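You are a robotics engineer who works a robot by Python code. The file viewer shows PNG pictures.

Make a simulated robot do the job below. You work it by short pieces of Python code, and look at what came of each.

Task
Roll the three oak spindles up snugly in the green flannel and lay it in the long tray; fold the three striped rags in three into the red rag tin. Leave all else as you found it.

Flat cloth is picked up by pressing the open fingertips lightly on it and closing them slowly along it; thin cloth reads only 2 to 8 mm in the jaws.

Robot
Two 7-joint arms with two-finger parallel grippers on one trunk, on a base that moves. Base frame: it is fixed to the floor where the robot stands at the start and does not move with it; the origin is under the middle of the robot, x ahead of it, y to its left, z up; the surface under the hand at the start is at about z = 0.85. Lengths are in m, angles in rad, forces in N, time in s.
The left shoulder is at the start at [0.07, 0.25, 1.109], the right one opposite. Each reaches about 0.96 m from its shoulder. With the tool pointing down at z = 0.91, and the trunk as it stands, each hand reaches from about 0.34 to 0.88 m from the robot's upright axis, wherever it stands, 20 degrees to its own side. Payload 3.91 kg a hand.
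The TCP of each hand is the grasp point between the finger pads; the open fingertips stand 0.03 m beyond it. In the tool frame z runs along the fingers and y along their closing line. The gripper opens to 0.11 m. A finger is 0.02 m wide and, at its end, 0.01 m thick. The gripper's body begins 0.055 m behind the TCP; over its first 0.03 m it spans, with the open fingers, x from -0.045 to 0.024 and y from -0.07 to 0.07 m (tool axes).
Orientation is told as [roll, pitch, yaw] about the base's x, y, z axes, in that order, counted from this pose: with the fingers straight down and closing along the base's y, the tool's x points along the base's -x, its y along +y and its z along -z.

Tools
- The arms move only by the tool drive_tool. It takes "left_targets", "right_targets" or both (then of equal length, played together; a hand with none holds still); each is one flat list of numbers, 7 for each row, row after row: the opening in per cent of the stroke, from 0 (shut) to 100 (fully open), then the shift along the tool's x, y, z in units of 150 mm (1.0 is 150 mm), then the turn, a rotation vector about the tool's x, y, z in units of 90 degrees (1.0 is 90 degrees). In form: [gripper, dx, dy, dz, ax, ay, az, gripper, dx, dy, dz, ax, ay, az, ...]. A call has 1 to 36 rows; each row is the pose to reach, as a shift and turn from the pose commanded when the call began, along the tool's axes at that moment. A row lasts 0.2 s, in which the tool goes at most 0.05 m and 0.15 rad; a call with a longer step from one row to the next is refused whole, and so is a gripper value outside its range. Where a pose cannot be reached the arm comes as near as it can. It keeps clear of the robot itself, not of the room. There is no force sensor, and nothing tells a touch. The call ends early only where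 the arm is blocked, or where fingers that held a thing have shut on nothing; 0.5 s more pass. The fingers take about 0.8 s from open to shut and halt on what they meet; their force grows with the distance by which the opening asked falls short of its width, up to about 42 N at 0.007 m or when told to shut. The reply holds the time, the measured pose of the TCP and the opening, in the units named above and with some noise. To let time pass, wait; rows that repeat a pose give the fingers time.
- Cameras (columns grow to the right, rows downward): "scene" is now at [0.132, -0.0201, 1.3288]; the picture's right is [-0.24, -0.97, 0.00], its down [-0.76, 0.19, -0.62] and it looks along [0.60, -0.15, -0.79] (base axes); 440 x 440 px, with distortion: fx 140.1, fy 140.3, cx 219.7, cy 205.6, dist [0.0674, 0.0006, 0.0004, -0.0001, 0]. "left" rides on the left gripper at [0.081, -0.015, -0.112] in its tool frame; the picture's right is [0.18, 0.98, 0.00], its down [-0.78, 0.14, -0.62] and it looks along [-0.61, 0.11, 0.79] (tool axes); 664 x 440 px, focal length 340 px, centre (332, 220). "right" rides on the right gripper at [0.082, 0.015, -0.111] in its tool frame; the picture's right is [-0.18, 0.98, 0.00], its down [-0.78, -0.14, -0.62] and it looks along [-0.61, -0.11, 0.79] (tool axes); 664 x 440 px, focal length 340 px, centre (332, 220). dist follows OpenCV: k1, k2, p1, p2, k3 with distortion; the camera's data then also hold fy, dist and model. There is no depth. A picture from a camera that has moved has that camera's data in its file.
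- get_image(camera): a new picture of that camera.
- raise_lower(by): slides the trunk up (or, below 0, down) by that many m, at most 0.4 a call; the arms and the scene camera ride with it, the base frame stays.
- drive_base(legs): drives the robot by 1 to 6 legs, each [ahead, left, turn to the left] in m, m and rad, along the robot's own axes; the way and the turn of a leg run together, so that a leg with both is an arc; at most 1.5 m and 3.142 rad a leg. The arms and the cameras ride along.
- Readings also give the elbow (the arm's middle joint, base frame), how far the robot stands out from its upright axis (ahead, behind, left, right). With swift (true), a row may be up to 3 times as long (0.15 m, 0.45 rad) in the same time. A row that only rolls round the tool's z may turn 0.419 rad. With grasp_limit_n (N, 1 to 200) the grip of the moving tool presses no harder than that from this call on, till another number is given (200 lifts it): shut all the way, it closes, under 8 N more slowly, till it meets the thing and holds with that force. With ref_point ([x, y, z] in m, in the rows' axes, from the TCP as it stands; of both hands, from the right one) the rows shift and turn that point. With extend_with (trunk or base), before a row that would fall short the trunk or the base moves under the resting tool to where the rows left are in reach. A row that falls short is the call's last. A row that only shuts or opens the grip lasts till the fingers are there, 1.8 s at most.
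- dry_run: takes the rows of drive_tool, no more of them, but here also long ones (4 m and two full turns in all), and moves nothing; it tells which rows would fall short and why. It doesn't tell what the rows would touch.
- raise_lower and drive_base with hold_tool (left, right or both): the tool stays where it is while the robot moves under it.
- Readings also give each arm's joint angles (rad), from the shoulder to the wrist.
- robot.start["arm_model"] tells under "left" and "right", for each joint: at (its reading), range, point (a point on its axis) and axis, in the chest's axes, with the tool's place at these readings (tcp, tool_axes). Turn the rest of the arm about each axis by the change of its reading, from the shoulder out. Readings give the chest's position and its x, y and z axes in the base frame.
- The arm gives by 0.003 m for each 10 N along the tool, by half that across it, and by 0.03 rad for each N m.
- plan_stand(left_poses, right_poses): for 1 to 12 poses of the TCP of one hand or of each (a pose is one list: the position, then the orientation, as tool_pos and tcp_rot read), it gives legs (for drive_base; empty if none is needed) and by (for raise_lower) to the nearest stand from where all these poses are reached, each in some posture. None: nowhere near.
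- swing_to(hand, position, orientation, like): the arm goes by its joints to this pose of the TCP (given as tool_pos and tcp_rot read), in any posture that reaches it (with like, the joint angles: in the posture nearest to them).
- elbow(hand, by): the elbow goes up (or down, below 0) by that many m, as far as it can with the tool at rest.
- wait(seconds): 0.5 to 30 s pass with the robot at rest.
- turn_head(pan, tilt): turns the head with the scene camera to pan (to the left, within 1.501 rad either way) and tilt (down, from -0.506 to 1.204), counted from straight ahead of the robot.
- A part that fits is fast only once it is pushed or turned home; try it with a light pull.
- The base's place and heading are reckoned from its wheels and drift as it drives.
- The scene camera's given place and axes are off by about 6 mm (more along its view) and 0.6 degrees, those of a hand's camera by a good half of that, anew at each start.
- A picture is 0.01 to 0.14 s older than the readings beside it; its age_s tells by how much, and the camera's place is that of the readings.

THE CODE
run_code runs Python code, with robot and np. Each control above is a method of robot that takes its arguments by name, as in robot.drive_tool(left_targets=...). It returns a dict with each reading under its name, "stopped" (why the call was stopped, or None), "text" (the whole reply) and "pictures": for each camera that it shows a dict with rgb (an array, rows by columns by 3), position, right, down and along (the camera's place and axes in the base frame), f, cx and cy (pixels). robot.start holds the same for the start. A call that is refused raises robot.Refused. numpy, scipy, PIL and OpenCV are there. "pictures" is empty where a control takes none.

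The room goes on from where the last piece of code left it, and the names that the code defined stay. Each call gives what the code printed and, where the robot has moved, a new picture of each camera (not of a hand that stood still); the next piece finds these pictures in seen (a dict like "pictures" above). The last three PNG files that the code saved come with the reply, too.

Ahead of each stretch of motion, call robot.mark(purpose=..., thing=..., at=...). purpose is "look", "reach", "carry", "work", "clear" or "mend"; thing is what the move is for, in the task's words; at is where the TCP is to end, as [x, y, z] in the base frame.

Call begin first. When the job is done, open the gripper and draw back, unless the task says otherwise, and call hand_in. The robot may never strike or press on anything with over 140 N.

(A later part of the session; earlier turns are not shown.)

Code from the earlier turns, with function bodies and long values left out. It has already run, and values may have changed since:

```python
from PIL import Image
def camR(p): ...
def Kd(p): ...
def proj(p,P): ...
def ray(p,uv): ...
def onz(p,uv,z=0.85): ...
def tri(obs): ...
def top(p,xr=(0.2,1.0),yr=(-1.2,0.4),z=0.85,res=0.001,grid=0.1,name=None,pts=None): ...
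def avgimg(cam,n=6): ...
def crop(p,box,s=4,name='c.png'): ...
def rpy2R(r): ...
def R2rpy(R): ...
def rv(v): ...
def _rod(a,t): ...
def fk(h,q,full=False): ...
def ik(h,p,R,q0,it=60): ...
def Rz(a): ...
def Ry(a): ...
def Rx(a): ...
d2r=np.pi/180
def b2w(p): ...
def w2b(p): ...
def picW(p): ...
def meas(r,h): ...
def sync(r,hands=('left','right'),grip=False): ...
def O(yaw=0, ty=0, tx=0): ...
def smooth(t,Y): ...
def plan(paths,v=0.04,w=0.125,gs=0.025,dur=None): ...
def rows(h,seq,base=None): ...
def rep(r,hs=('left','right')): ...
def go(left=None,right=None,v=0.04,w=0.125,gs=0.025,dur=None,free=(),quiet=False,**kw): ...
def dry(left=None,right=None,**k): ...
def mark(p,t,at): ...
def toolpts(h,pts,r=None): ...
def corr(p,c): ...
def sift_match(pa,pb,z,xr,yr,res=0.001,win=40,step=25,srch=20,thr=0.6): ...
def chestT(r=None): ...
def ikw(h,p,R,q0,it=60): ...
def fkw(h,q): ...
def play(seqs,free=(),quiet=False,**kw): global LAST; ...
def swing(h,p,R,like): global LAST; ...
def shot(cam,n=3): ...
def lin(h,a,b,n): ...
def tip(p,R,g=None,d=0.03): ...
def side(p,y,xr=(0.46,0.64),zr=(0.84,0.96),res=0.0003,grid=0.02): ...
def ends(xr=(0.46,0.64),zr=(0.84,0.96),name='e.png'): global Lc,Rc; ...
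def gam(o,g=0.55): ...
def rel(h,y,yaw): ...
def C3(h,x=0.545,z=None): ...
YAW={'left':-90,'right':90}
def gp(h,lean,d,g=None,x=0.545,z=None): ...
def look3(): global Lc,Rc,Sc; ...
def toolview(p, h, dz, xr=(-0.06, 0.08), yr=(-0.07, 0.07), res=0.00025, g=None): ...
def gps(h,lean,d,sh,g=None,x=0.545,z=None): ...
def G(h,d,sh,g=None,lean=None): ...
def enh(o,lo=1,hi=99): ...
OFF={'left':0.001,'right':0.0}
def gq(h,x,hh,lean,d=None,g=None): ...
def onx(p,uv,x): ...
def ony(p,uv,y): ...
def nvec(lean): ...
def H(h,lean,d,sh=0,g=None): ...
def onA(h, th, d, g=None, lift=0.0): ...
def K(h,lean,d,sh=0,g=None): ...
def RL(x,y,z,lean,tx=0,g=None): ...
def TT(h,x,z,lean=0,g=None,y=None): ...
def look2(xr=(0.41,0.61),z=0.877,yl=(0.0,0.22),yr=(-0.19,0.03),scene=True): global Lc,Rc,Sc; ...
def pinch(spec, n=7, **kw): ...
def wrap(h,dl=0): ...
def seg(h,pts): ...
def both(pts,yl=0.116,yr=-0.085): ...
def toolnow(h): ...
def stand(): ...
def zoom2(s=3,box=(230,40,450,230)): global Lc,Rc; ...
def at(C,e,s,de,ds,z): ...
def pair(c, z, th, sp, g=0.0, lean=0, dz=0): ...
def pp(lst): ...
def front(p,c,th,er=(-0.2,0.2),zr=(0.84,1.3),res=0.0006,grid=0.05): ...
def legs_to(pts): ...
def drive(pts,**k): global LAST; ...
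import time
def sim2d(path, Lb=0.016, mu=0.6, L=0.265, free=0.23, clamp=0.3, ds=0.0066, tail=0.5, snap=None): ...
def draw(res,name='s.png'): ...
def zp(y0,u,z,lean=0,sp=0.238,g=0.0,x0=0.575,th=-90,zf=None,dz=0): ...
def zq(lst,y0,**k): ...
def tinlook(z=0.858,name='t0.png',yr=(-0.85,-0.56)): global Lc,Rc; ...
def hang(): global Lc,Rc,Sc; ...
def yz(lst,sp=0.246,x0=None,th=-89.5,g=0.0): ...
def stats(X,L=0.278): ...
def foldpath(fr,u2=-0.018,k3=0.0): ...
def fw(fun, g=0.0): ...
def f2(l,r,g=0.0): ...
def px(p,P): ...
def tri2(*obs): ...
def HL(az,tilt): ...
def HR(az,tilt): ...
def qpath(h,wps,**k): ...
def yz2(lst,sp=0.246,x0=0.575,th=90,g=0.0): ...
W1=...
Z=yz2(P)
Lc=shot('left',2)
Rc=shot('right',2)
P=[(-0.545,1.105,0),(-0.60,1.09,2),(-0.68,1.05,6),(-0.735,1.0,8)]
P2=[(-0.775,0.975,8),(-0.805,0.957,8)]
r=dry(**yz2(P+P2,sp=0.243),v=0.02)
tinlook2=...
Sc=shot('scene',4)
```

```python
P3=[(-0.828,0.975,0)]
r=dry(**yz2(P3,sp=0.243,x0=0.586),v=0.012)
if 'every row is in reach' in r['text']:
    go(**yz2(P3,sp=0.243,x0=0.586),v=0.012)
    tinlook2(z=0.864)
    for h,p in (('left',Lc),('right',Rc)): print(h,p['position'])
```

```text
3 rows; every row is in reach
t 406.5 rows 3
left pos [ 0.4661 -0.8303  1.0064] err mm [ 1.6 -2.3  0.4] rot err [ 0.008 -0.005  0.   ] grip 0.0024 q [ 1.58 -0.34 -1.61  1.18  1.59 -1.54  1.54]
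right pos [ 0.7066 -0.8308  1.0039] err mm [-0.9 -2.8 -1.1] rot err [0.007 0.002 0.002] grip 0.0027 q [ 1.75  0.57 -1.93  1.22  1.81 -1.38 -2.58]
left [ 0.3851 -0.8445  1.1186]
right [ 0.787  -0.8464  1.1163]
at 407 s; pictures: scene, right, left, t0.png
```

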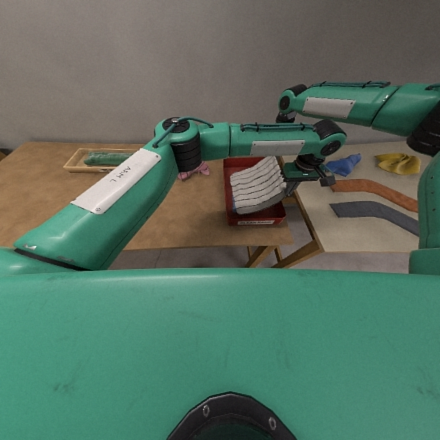

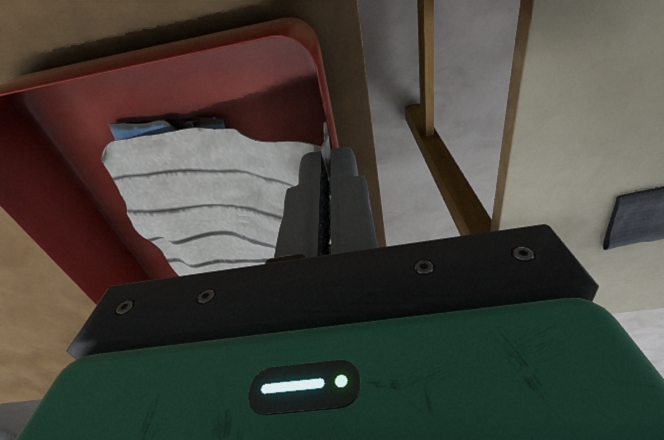

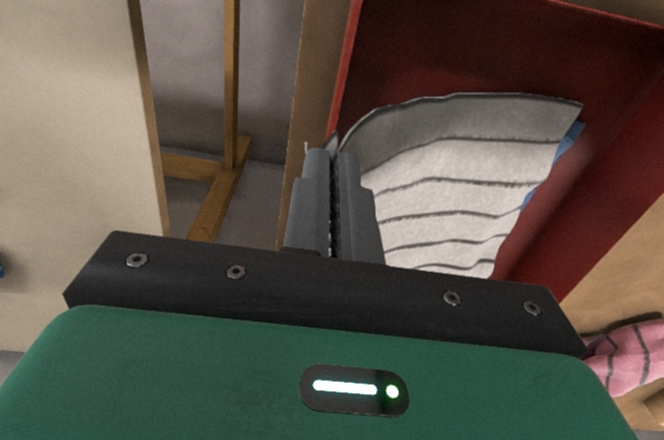

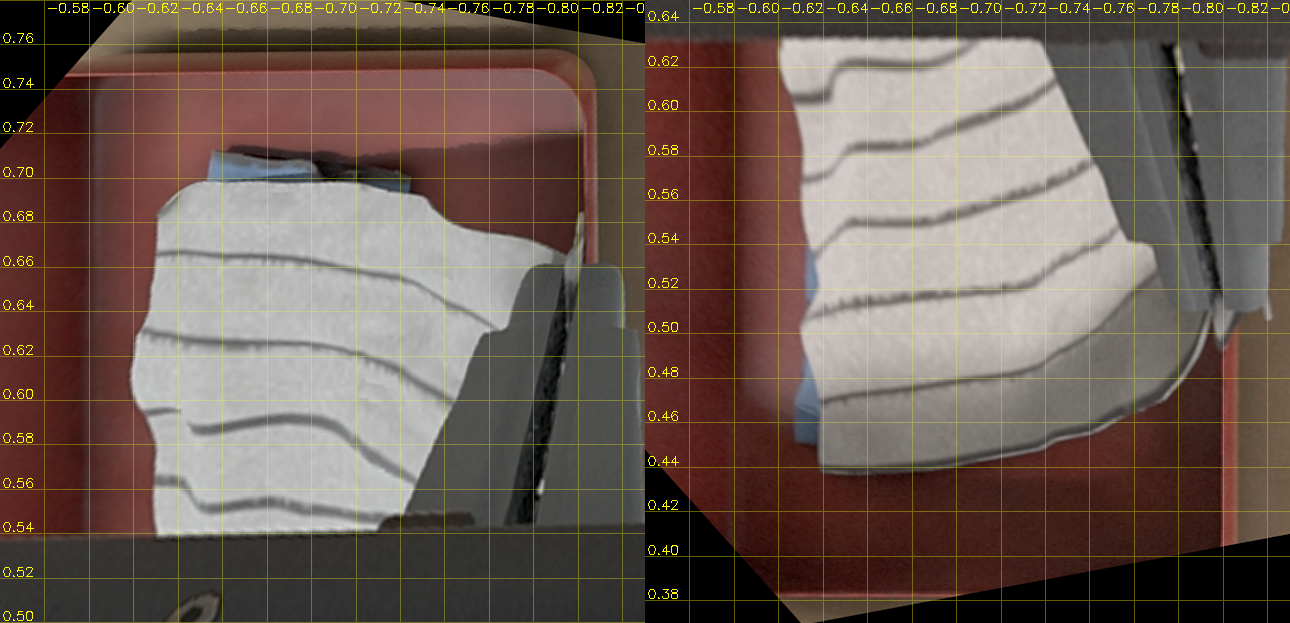

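```python
Sc=shot('scene',6)
a=front(Sc,(0.447,-0.72),0,er=(-0.14,0.14),zr=(0.84,1.02),res=0.0004,grid=0.02);b=front(Sc,(0.70,-0.72),0,er=(-0.14,0.14),zr=(0.84,1.02),res=0.0004,grid=0.02)
Image.fromarray(np.hstack([a,b])).save('a.png')
```

```text
at 407 s; pictures: a.png
```

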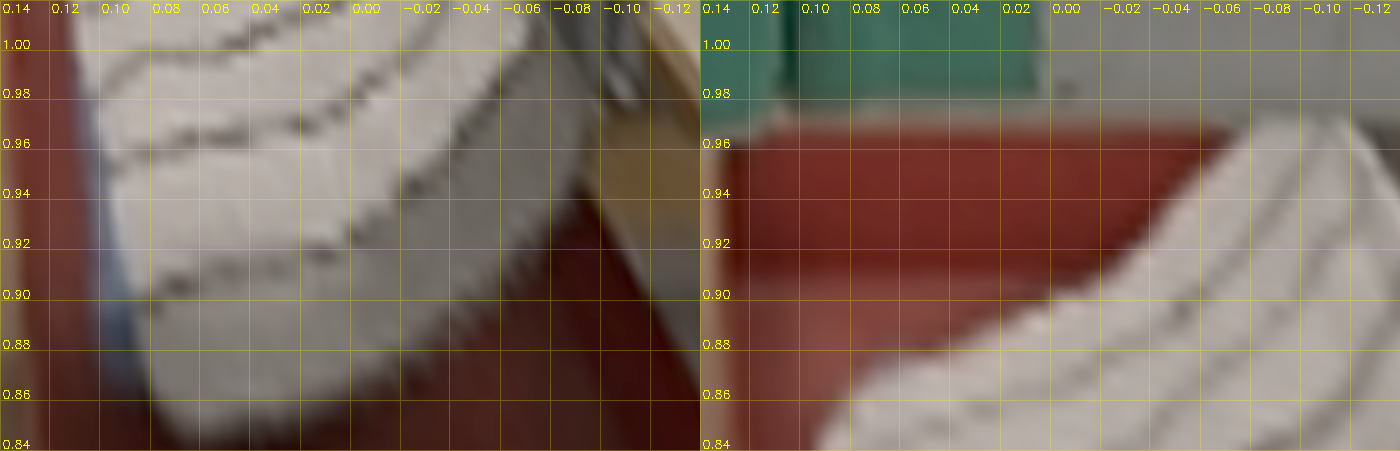

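```python
RAG=dict(o=(0.567,-0.630),th=-90,fl=0.230,fr=0.232,sp=0.242,zf=0.866,e=0.0,flip=True)
def fw(fun,g=0.0,de=0.0):
    t=RAG['th']*d2r;n=np.array([np.cos(t),np.sin(t),0]);e=np.array([-np.sin(t),np.cos(t),0]);out=[];k=-1 if RAG.get('flip') else 1
    for h,sg,f in (('left',1,RAG['fl']),('right',-1,RAG['fr'])):
        u,z,l=fun(f) if callable(fun) else fun[h];p=np.array([*RAG['o'],RAG['zf']+z+OFF[h]])+n*u+e*(RAG['e']+de+k*sg*RAG['sp']/2)
        out.append(tip(p,Rz(t+(np.pi if k<0 else 0))@O(YAW[h],k*l),g))
    return tuple(out)
W=[fw(lambda f:(0.150,f-0.122,0),de=0.010),fw(lambda f:(0.103,f-0.108,2),de=0.003),fw(lambda f:(0.055,f-0.128,2)),fw(lambda f:(0.003,f-0.170,0))]
print(W[-1][0][0],W[-1][1][0])
r=dry(**pp(W),v=0.02)
if 'every row is in reach' in r['text']:
    mark('work','white striped rag',[0.446,-0.633,0.957])
    go(**pp(W),v=0.018)
    tinlook2(z=0.872,yr=(-0.81,-0.52))
    Sc=shot('scene',4);Image.fromarray(gam(crop(Sc,(210,140,300,235),9,None),0.7)).save('b.png')
```

```text
[ 0.446 -0.633  0.957] [ 0.688 -0.633  0.958]
11 rows; every row is in reach
t 409.6 rows 13
left pos [ 0.4466 -0.6347  0.9576] err mm [ 0.6 -1.7  0.6] rot err [ 0.004 -0.002  0.007] grip 0.0024 q [ 1.52  0.16 -1.67  1.8   1.49 -1.48  1.69]
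right pos [ 0.6874 -0.6349  0.9572] err mm [-0.6 -1.9 -0.8] rot err [ 0.     0.002 -0.002] grip 0.0027 q [ 1.67  0.26 -1.91  1.2   1.77 -1.32 -2.27]
at 410 s; pictures: scene, right, left, t0.png, b.png
```

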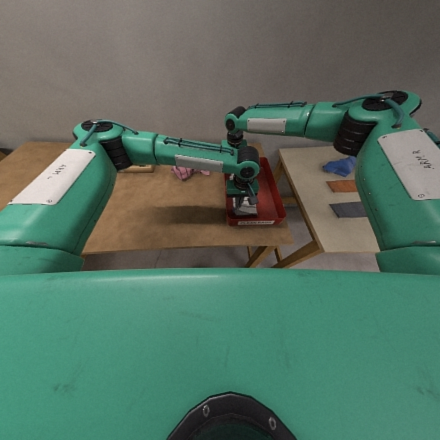

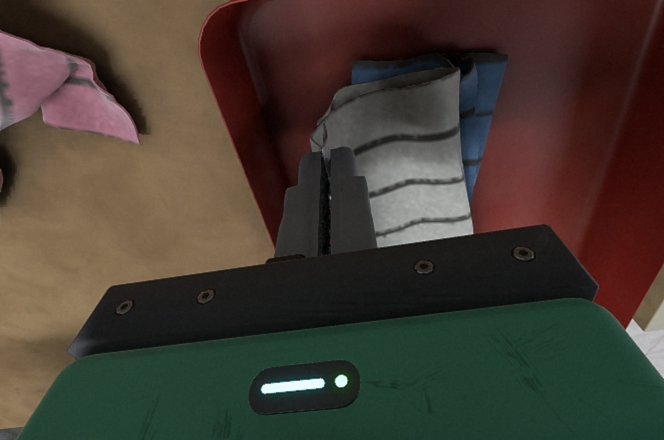

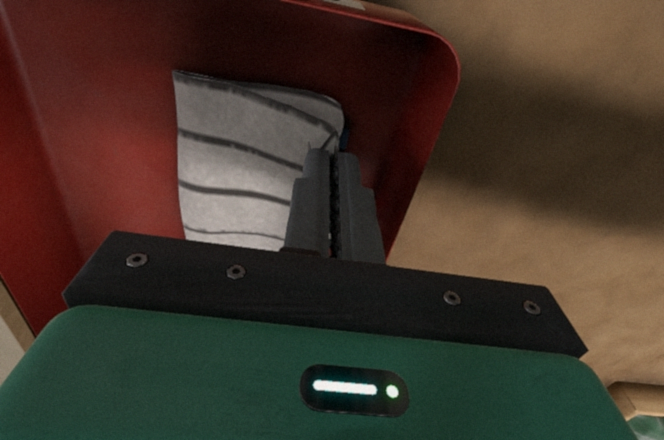

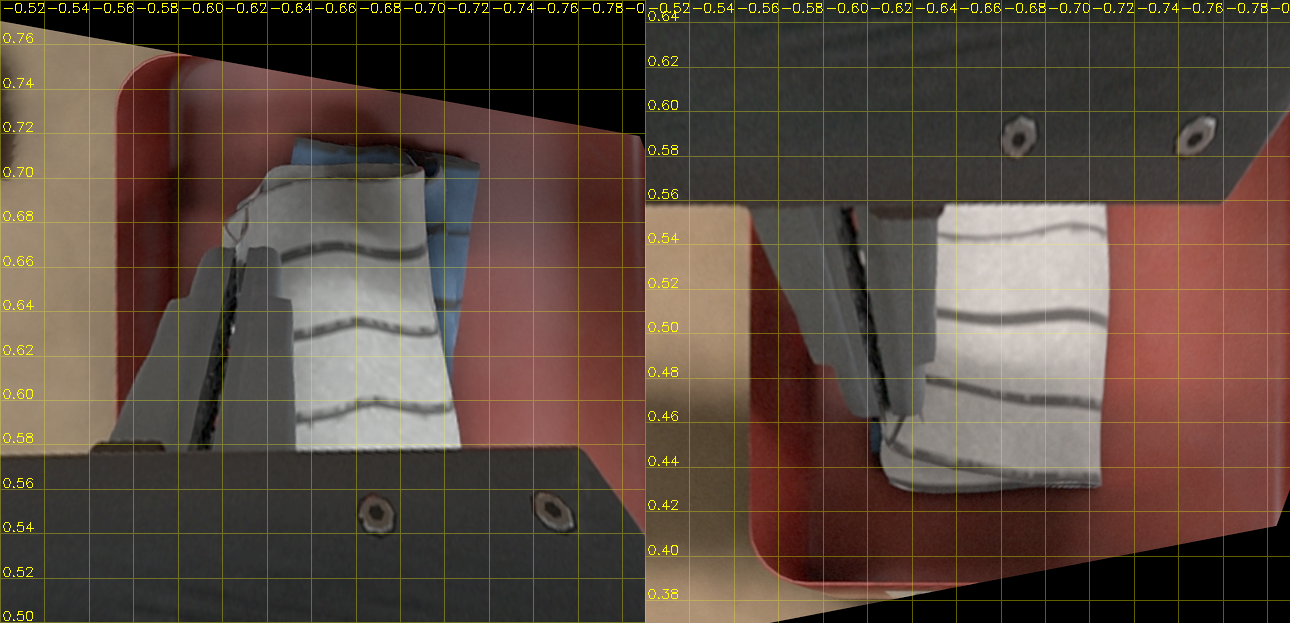

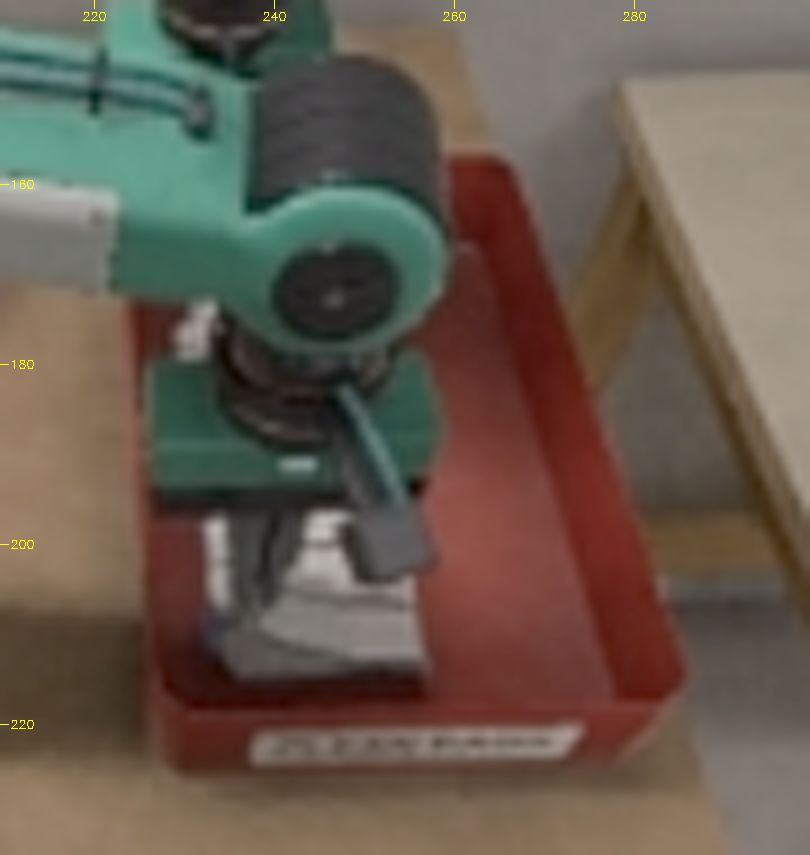

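```python
def f2(l,r,g=0.0): return fw({'left':l,'right':r},g)
W=[f2((-0.003,0.048,0),(0.000,0.058,0)),f2((0.012,0.040,5),(0.020,0.052,5)),f2((0.032,0.028,8),(0.046,0.036,8))]
mark('work','white striped rag',[0.446,-0.665,0.925])
go(**pp(W),v=0.011)
Lc=shot('left',3);Rc=shot('right',3);Sc=shot('scene',4)
Image.fromarray(gam(np.hstack([crop(Lc,(190,60,420,260),3,None),crop(Rc,(240,60,470,260),3,None)]),0.6)).save('a.png')
Image.fromarray(gam(crop(Sc,(215,160,285,225),12,None),0.7)).save('b.png')
```

```text
t 411.8 rows 7
left pos [ 0.4473 -0.6682  0.9254] err mm [ 1.3 -2.   0.7] rot err [-0.002 -0.003  0.005] grip 0.0024 q [ 1.51  0.   -1.74  1.64  1.5  -1.54  1.69]
right pos [ 0.6868 -0.6815  0.9312] err mm [-1.2 -1.4 -0.5] rot err [ 0.001 -0.002  0.002] grip 0.0027 q [ 1.61  0.41 -1.87  1.26  1.8  -1.21 -2.38]
at 412 s; pictures: scene, right, left, a.png, b.png
```

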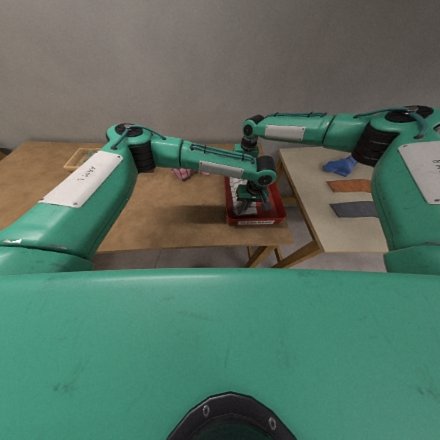

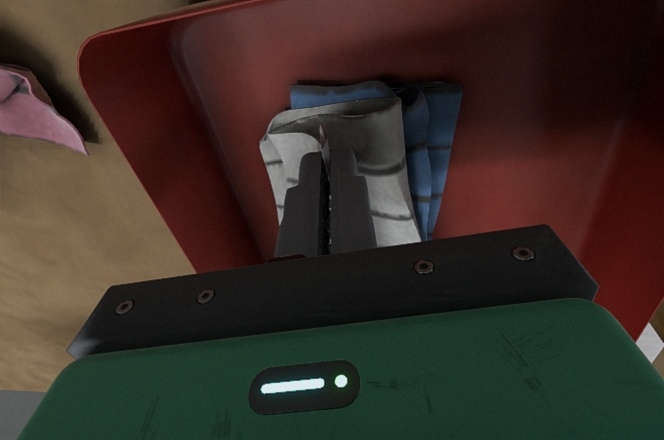

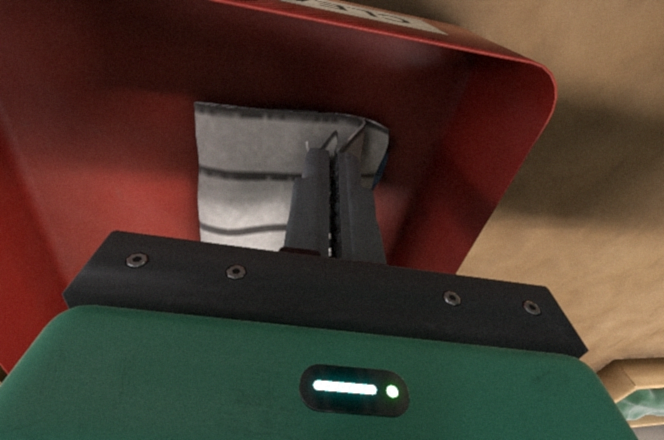

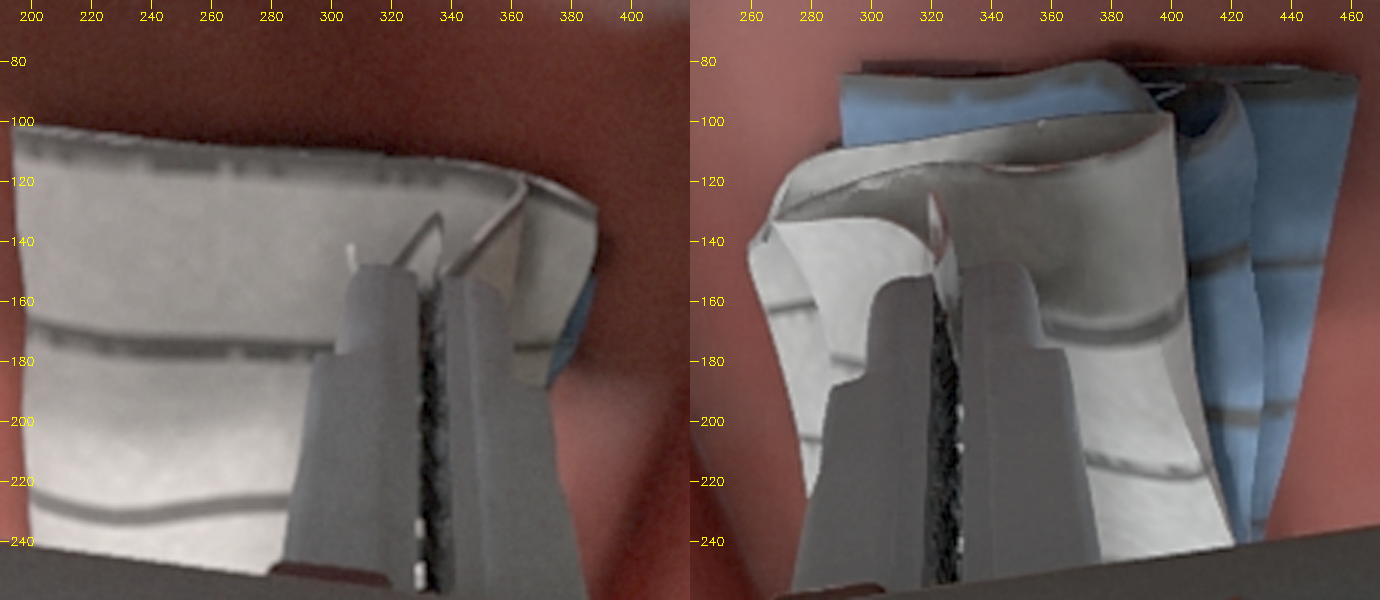

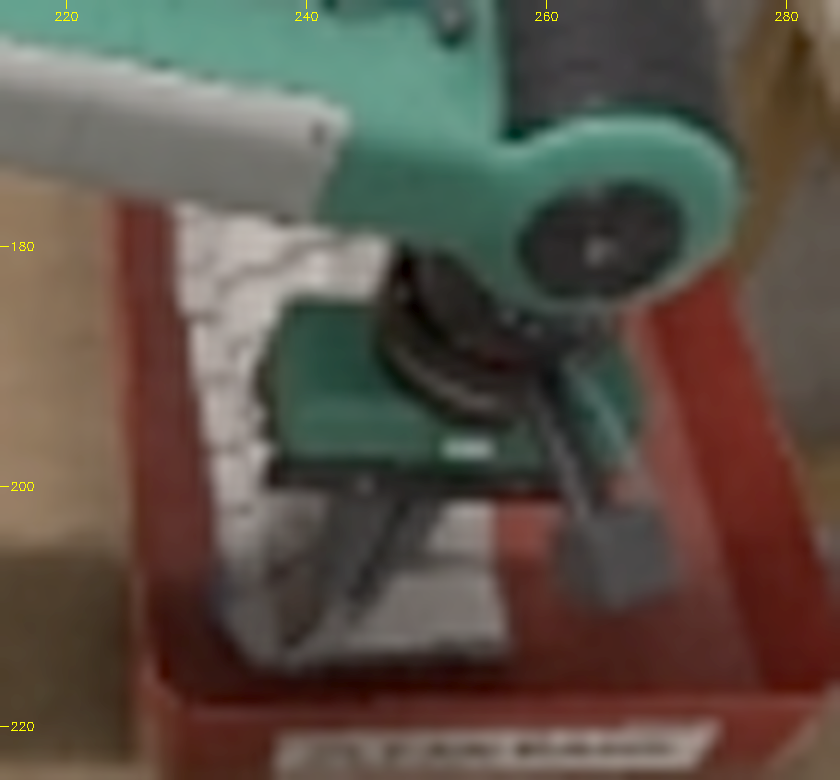

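```python
go(**pp([f2((0.046,0.014,8),(0.053,0.018,8)),f2((0.050,0.004,2),(0.053,0.005,2)),f2((0.050,-0.003,0),(0.053,-0.003,0))]),v=0.009)
a=f2((0.071,-0.003,0),(0.072,-0.003,0))
go(left=[(a[0][0],a[0][1],0.044)],right=[(a[1][0],a[1][1],0.040)],dur=[5])
mark('clear','white striped rag',[0.446,-0.70,1.0])
a=f2((0.060,0.11,0),(0.060,0.11,0))
go(left=[(a[0][0],a[0][1],0.046)],right=[(a[1][0],a[1][1],0.046)],v=0.03)
tinlook2(z=0.872,yr=(-0.83,-0.54))
Sc=shot('scene',5);Image.fromarray(gam(crop(Sc,(215,155,290,225),12,None),0.7)).save('b.png')
Image.fromarray(gam(np.hstack([crop(Lc,(250,40,440,260),3.6,None),crop(Rc,(220,40,410,260),3.6,None)]),0.7)).save('a.png')
```

```text
t 413.3 rows 5
left pos [ 0.447  -0.6821  0.8954] err mm [ 1.  -2.1  1.4] rot err [ 0.005 -0.007  0.001] grip 0.0024 q [ 1.44  0.03 -1.74  1.65  1.42 -1.41  1.68]
right pos [ 0.6869 -0.6844  0.8944] err mm [-1.1 -1.4  1.4] rot err [0.003 0.    0.005] grip 0.0027 q [ 1.6   0.34 -1.95  1.21  1.73 -1.23 -2.34]
t 414.8 rows 5
left pos [ 0.4456 -0.7031  0.8943] err mm [-0.4 -2.1  0.3] rot err [0.007 0.003 0.003] grip 0.0444 q [ 1.43 -0.02 -1.74  1.59  1.42 -1.42  1.67]
right pos [ 0.688  -0.7033  0.8942] err mm [ 0.  -1.3  1.2] rot err [0.009 0.    0.004] grip 0.0405 q [ 1.6   0.37 -1.96  1.22  1.74 -1.21 -2.36]
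t 416.6 rows 4
left pos [ 0.4464 -0.691   1.0063] err mm [ 0.4 -1.  -0.7] rot err [0.005 0.003 0.001] grip 0.0444 q [ 1.59  0.02 -1.61  1.68  1.58 -1.53  1.68]
right pos [ 0.6883 -0.6909  1.0056] err mm [ 0.3 -0.9 -0.4] rot err [0.007 0.002 0.004] grip 0.0448 q [ 1.75  0.38 -1.9   1.27  1.81 -1.36 -2.34]
at 417 s; pictures: scene, right, left, t0.png, b.png, a.png
```

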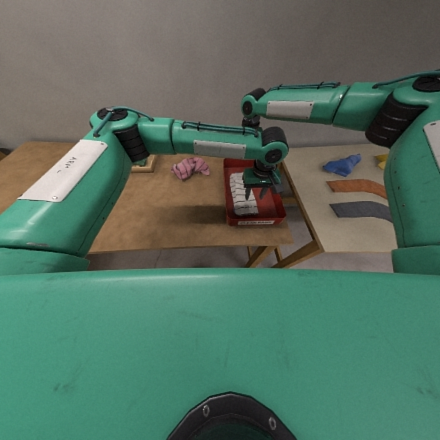

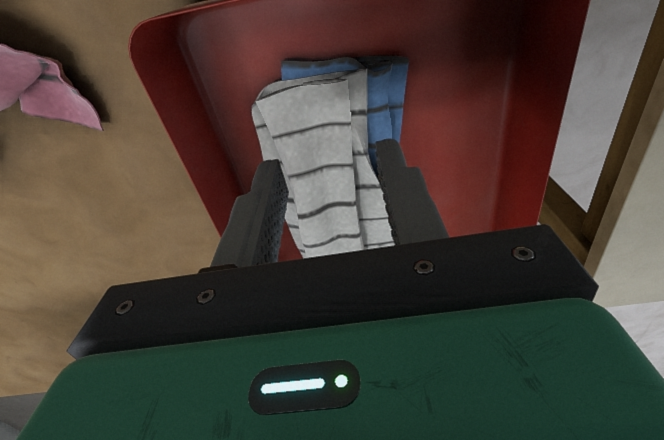

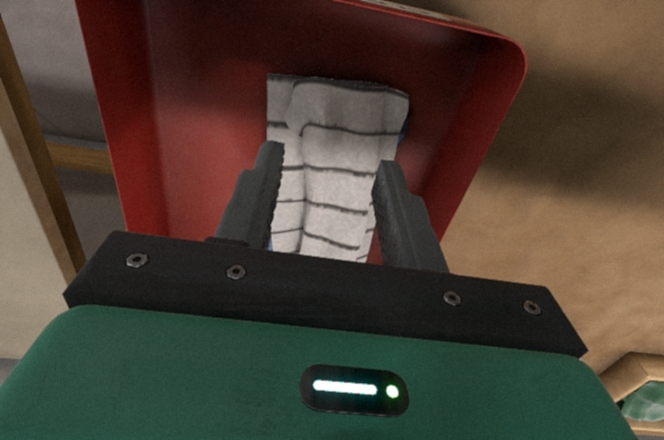

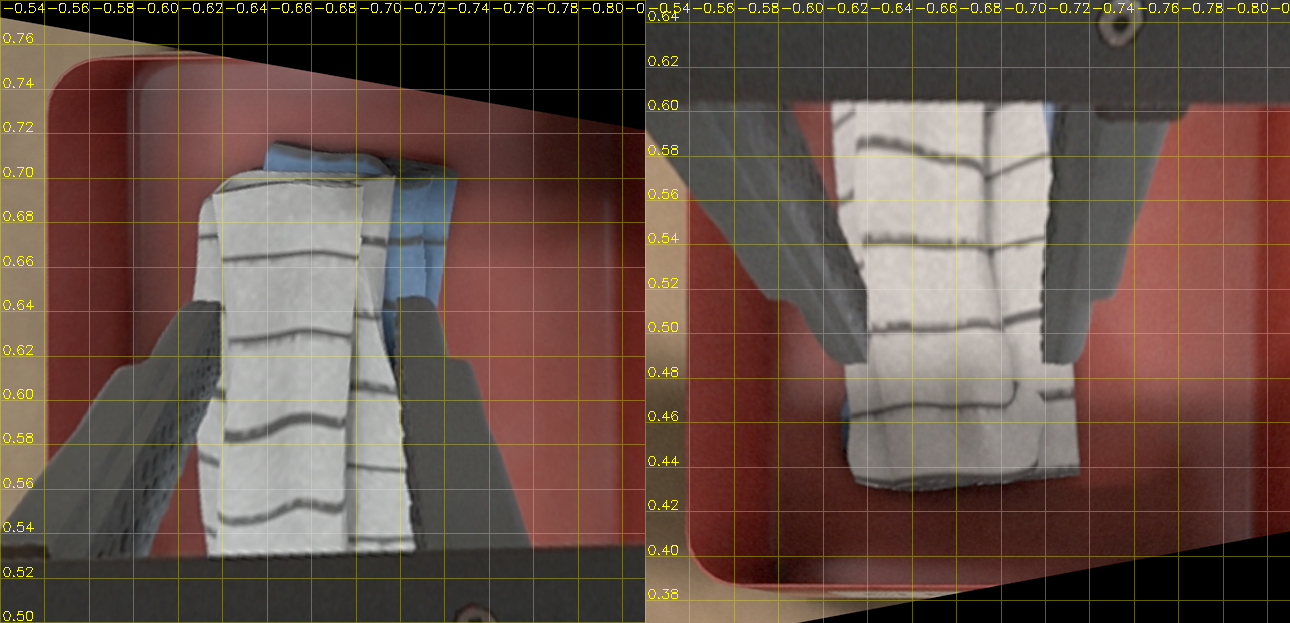

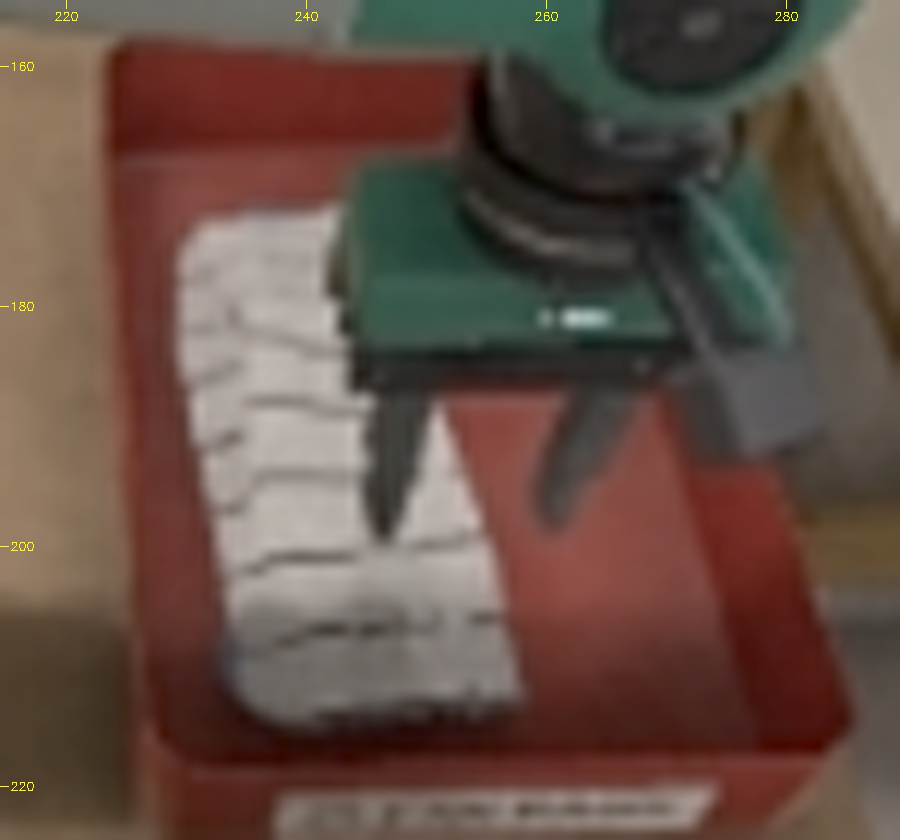

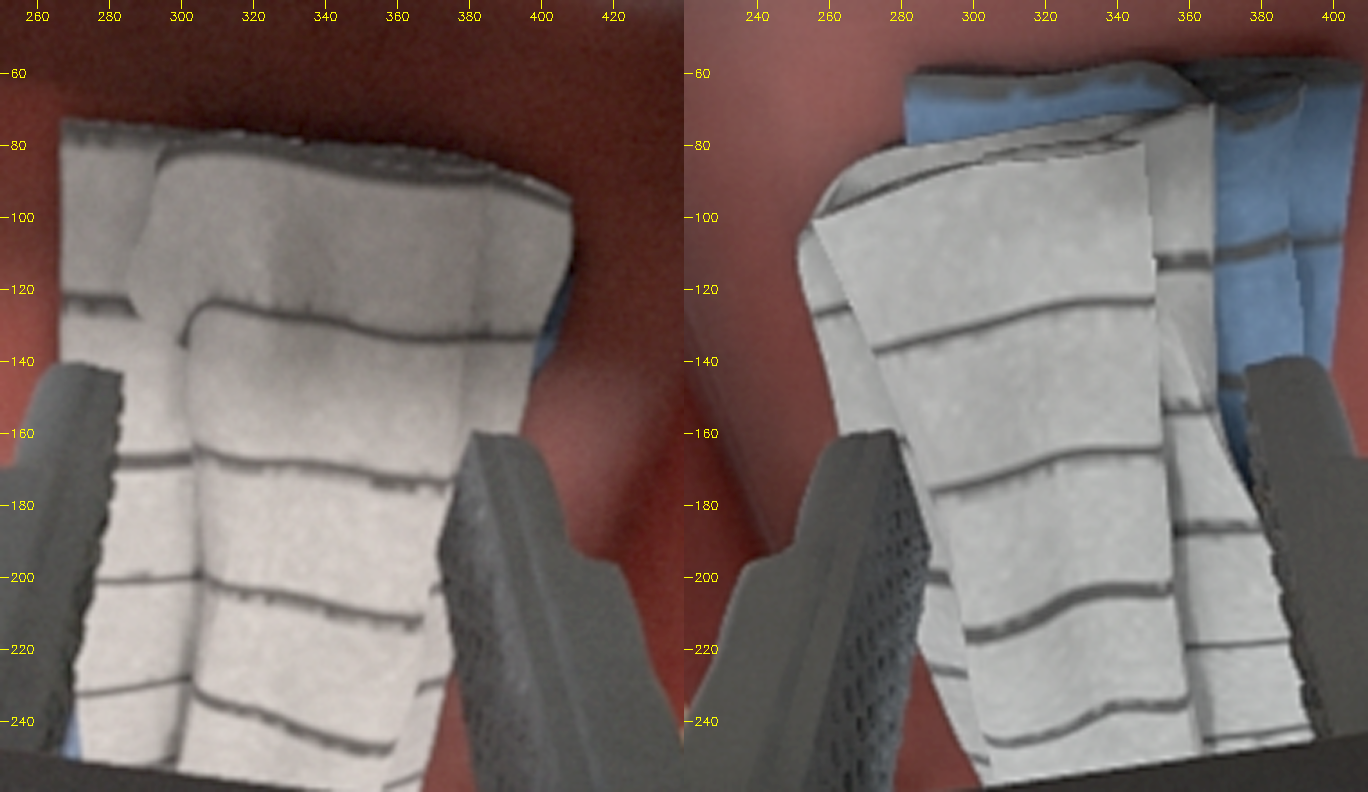

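```python
mark('mend','white striped rag',[0.452,-0.698,0.8945])
OL=O(0,0);OR=O(180,0)
go(left=[tip([0.450,-0.6965,0.895],OL,0.042),tip([0.450,-0.6965,0.8648],OL,0.042)],right=[tip([0.684,-0.683,0.895],OR,0.042),tip([0.684,-0.683,0.8638],OR,0.042)],v=[0.03,0.012])
zoom2(2.6,(210,50,460,250))
```

```text
t 418.3 rows 6
left pos [ 0.4499 -0.6968  0.8952] err mm [-0.1 -0.3  0.4] rot err [ 0.007 -0.005  0.002] grip 0.0414 q [ 1.43 -0.   -1.74  1.6   1.42 -1.42  1.66]
right pos [ 0.6839 -0.684   0.8943] err mm [-0.1 -1.   0.5] rot err [0.007 0.002 0.004] grip 0.0419 q [ 1.6   0.34 -1.96  1.22  1.74 -1.22 -2.33]
at 418 s; pictures: scene, right, left, a.png
```

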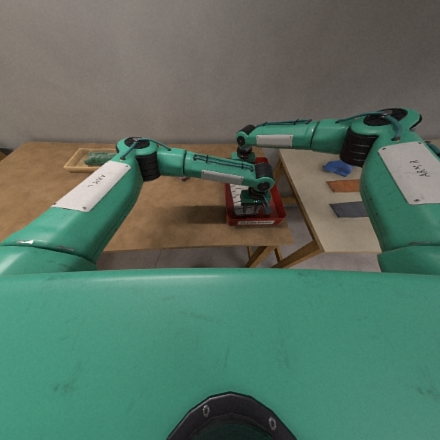

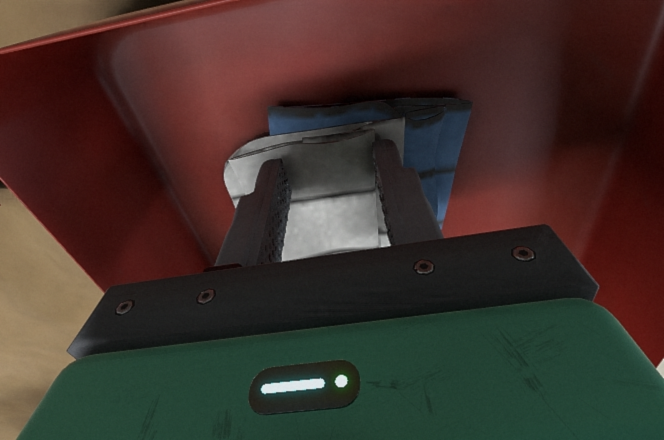

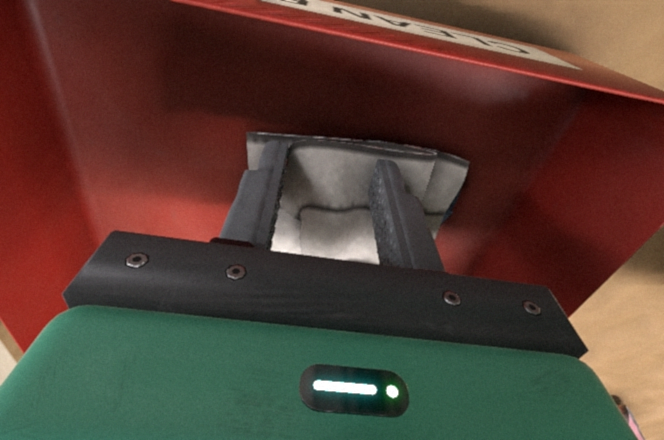

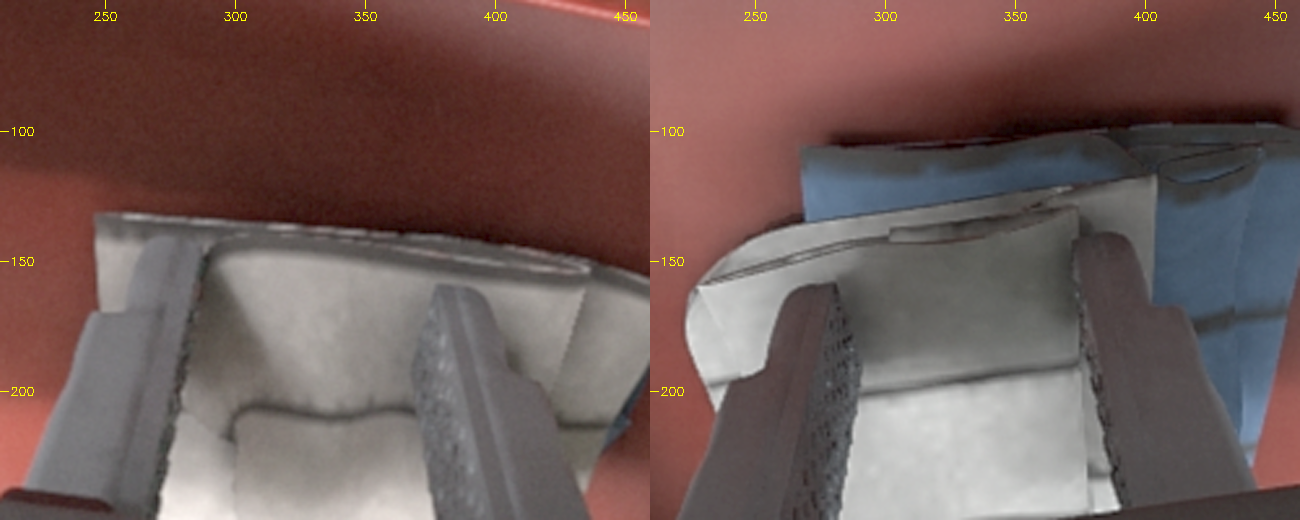

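```python
pinch({'left':[0,0.014,0],'right':[0,0.016,0]},8)
zoom2(2.6,(210,50,460,250))
```

```text
t 420.6 rows 9
left pos [ 0.4499 -0.6825  0.8949] err mm [-0.1 -0.   0.1] rot err [ 0.002 -0.002  0.   ] grip 0.0027 q [ 1.44  0.03 -1.74  1.64  1.41 -1.4   1.66]
right pos [ 0.6839 -0.6684  0.8954] err mm [-0.1 -1.4  1.6] rot err [ 0.002  0.003 -0.   ] grip 0.0088 q [ 1.59  0.31 -1.95  1.2   1.73 -1.23 -2.31]
at 421 s; pictures: scene, right, left, a.png
```

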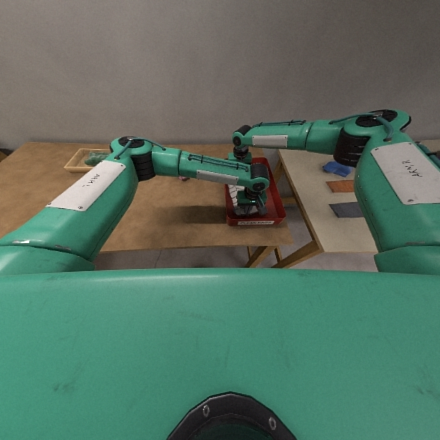

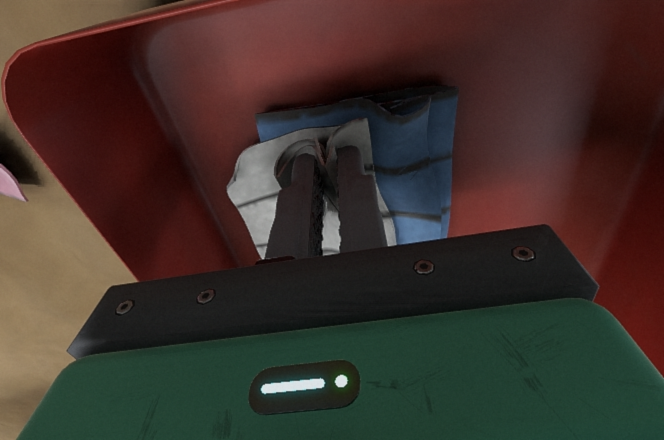

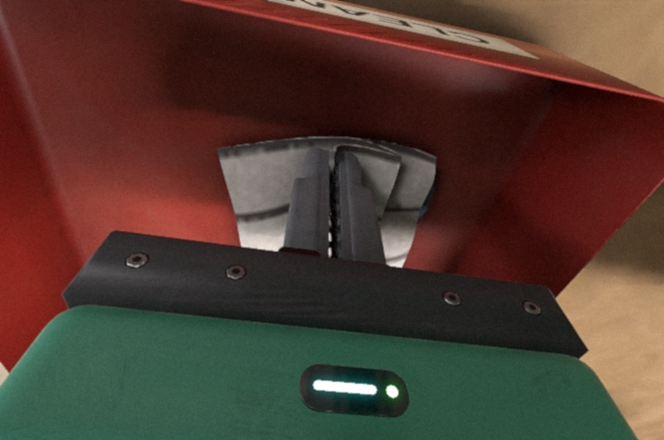

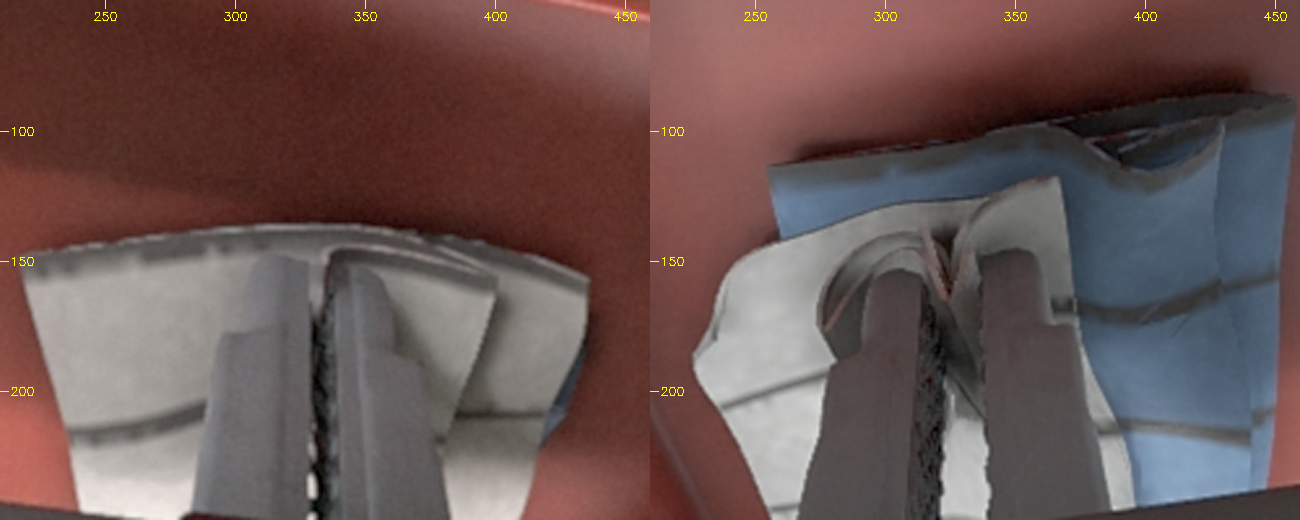

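```python
go(right=[tip([0.684,-0.683,0.8642],OR,0.036)],dur=[4])
go(left=[tip([0.452,-0.672,0.905],OL,0.0)],right=[tip([0.684,-0.680,0.915],OR,0.042)],v=0.014)
zoom2(2.6,(210,50,460,250))
Image.fromarray(gam(top(Rc,xr=(0.58,0.74),yr=(-0.76,-0.60),z=0.872,res=0.0002,grid=0.02),0.7)).save('t0.png')
Sc=shot('scene',5);Image.fromarray(gam(crop(Sc,(215,155,290,225),12,None),0.7)).save('b.png')
```

```text
t 421.8 rows 4
right pos [ 0.6835 -0.6837  0.8944] err mm [-0.5 -0.7  0.2] rot err [ 0.005 -0.    -0.   ] grip 0.0358 q [ 1.59  0.34 -1.95  1.23  1.72 -1.22 -2.32]
t 423.1 rows 4
left pos [ 0.4521 -0.6717  0.935 ] err mm [ 0.1  0.3 -0. ] rot err [ 0.002 -0.002  0.   ] grip 0.0027 q [ 1.49  0.07 -1.69  1.69  1.47 -1.46  1.67]
right pos [ 0.6838 -0.6812  0.9448] err mm [-0.2 -1.2 -0.2] rot err [ 0.004  0.001 -0.   ] grip 0.0412 q [ 1.67  0.35 -1.94  1.26  1.77 -1.28 -2.31]
at 423 s; pictures: scene, right, left, a.png, t0.png, b.png
```

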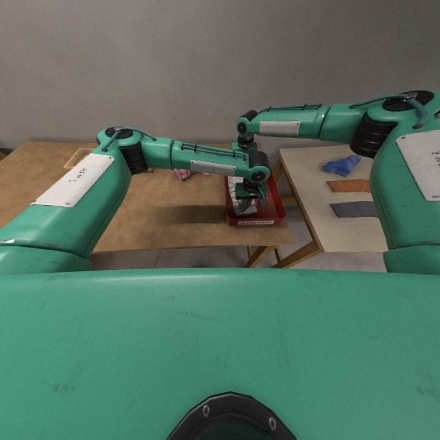

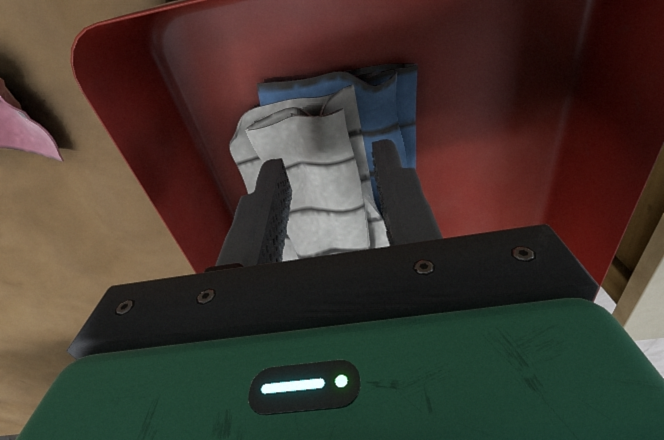

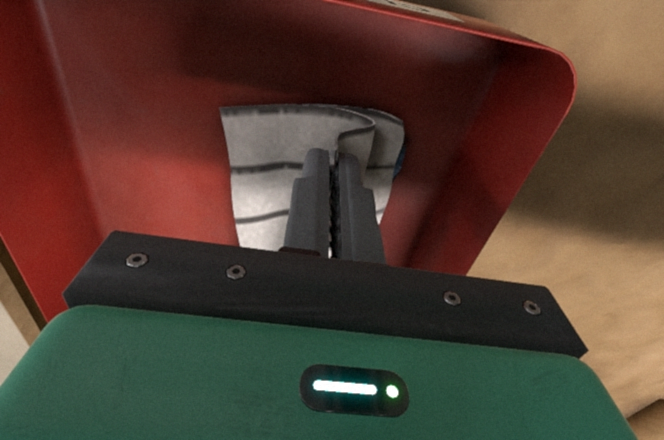

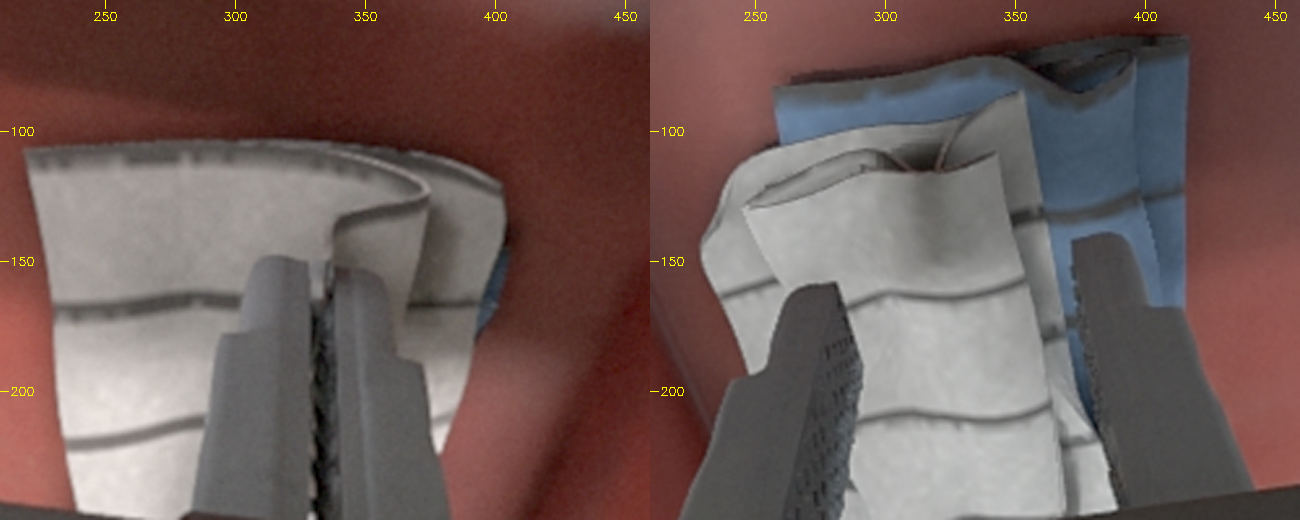

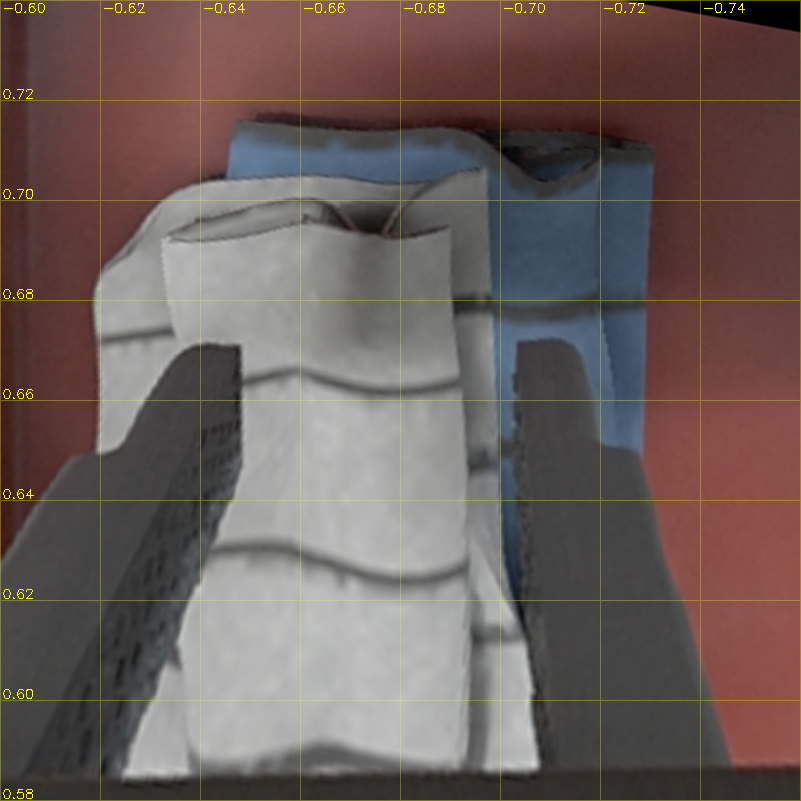

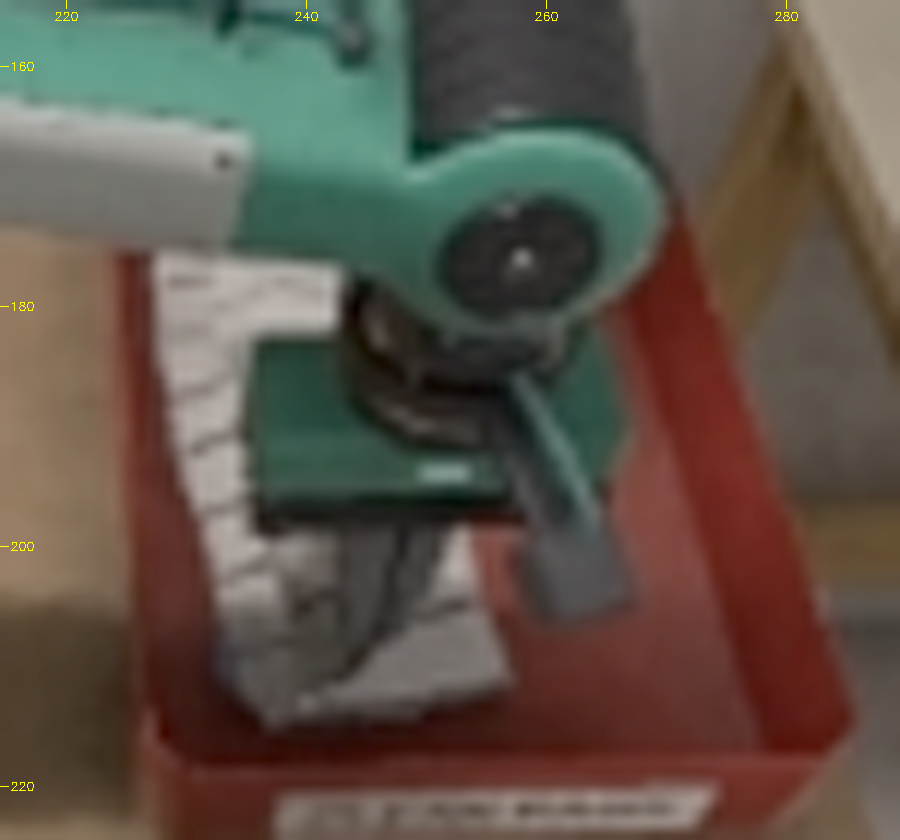

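```python
go(left=[tip([0.455,-0.645,0.935],OL,0.0),tip([0.46,-0.60,0.965],OL,0.0)],right=[tip([0.684,-0.675,0.925],OR,0.05),tip([0.675,-0.66,0.94],OR,0.056)],v=0.016)
Lc=shot('left',2);Rc=shot('right',3)
Image.fromarray(gam(crop(Rc,(190,40,470,260),4,None),0.7)).save('a.png')
Sc=shot('scene',5);Image.fromarray(gam(crop(Sc,(205,150,290,225),11,None),0.7)).save('b.png')
```

```text
t 424.8 rows 6
left pos [ 0.46   -0.6004  0.9946] err mm [-0.  -0.4 -0.4] rot err [ 0.002 -0.002  0.   ] grip 0.0027 q [ 1.58  0.25 -1.64  1.86  1.56 -1.51  1.64]
right pos [ 0.6747 -0.6607  0.9693] err mm [-0.3 -0.7 -0.7] rot err [ 0.005 -0.004 -0.   ] grip 0.0552 q [ 1.71  0.34 -1.93  1.3   1.78 -1.3  -2.26]
at 425 s; pictures: scene, right, left, a.png, b.png
```

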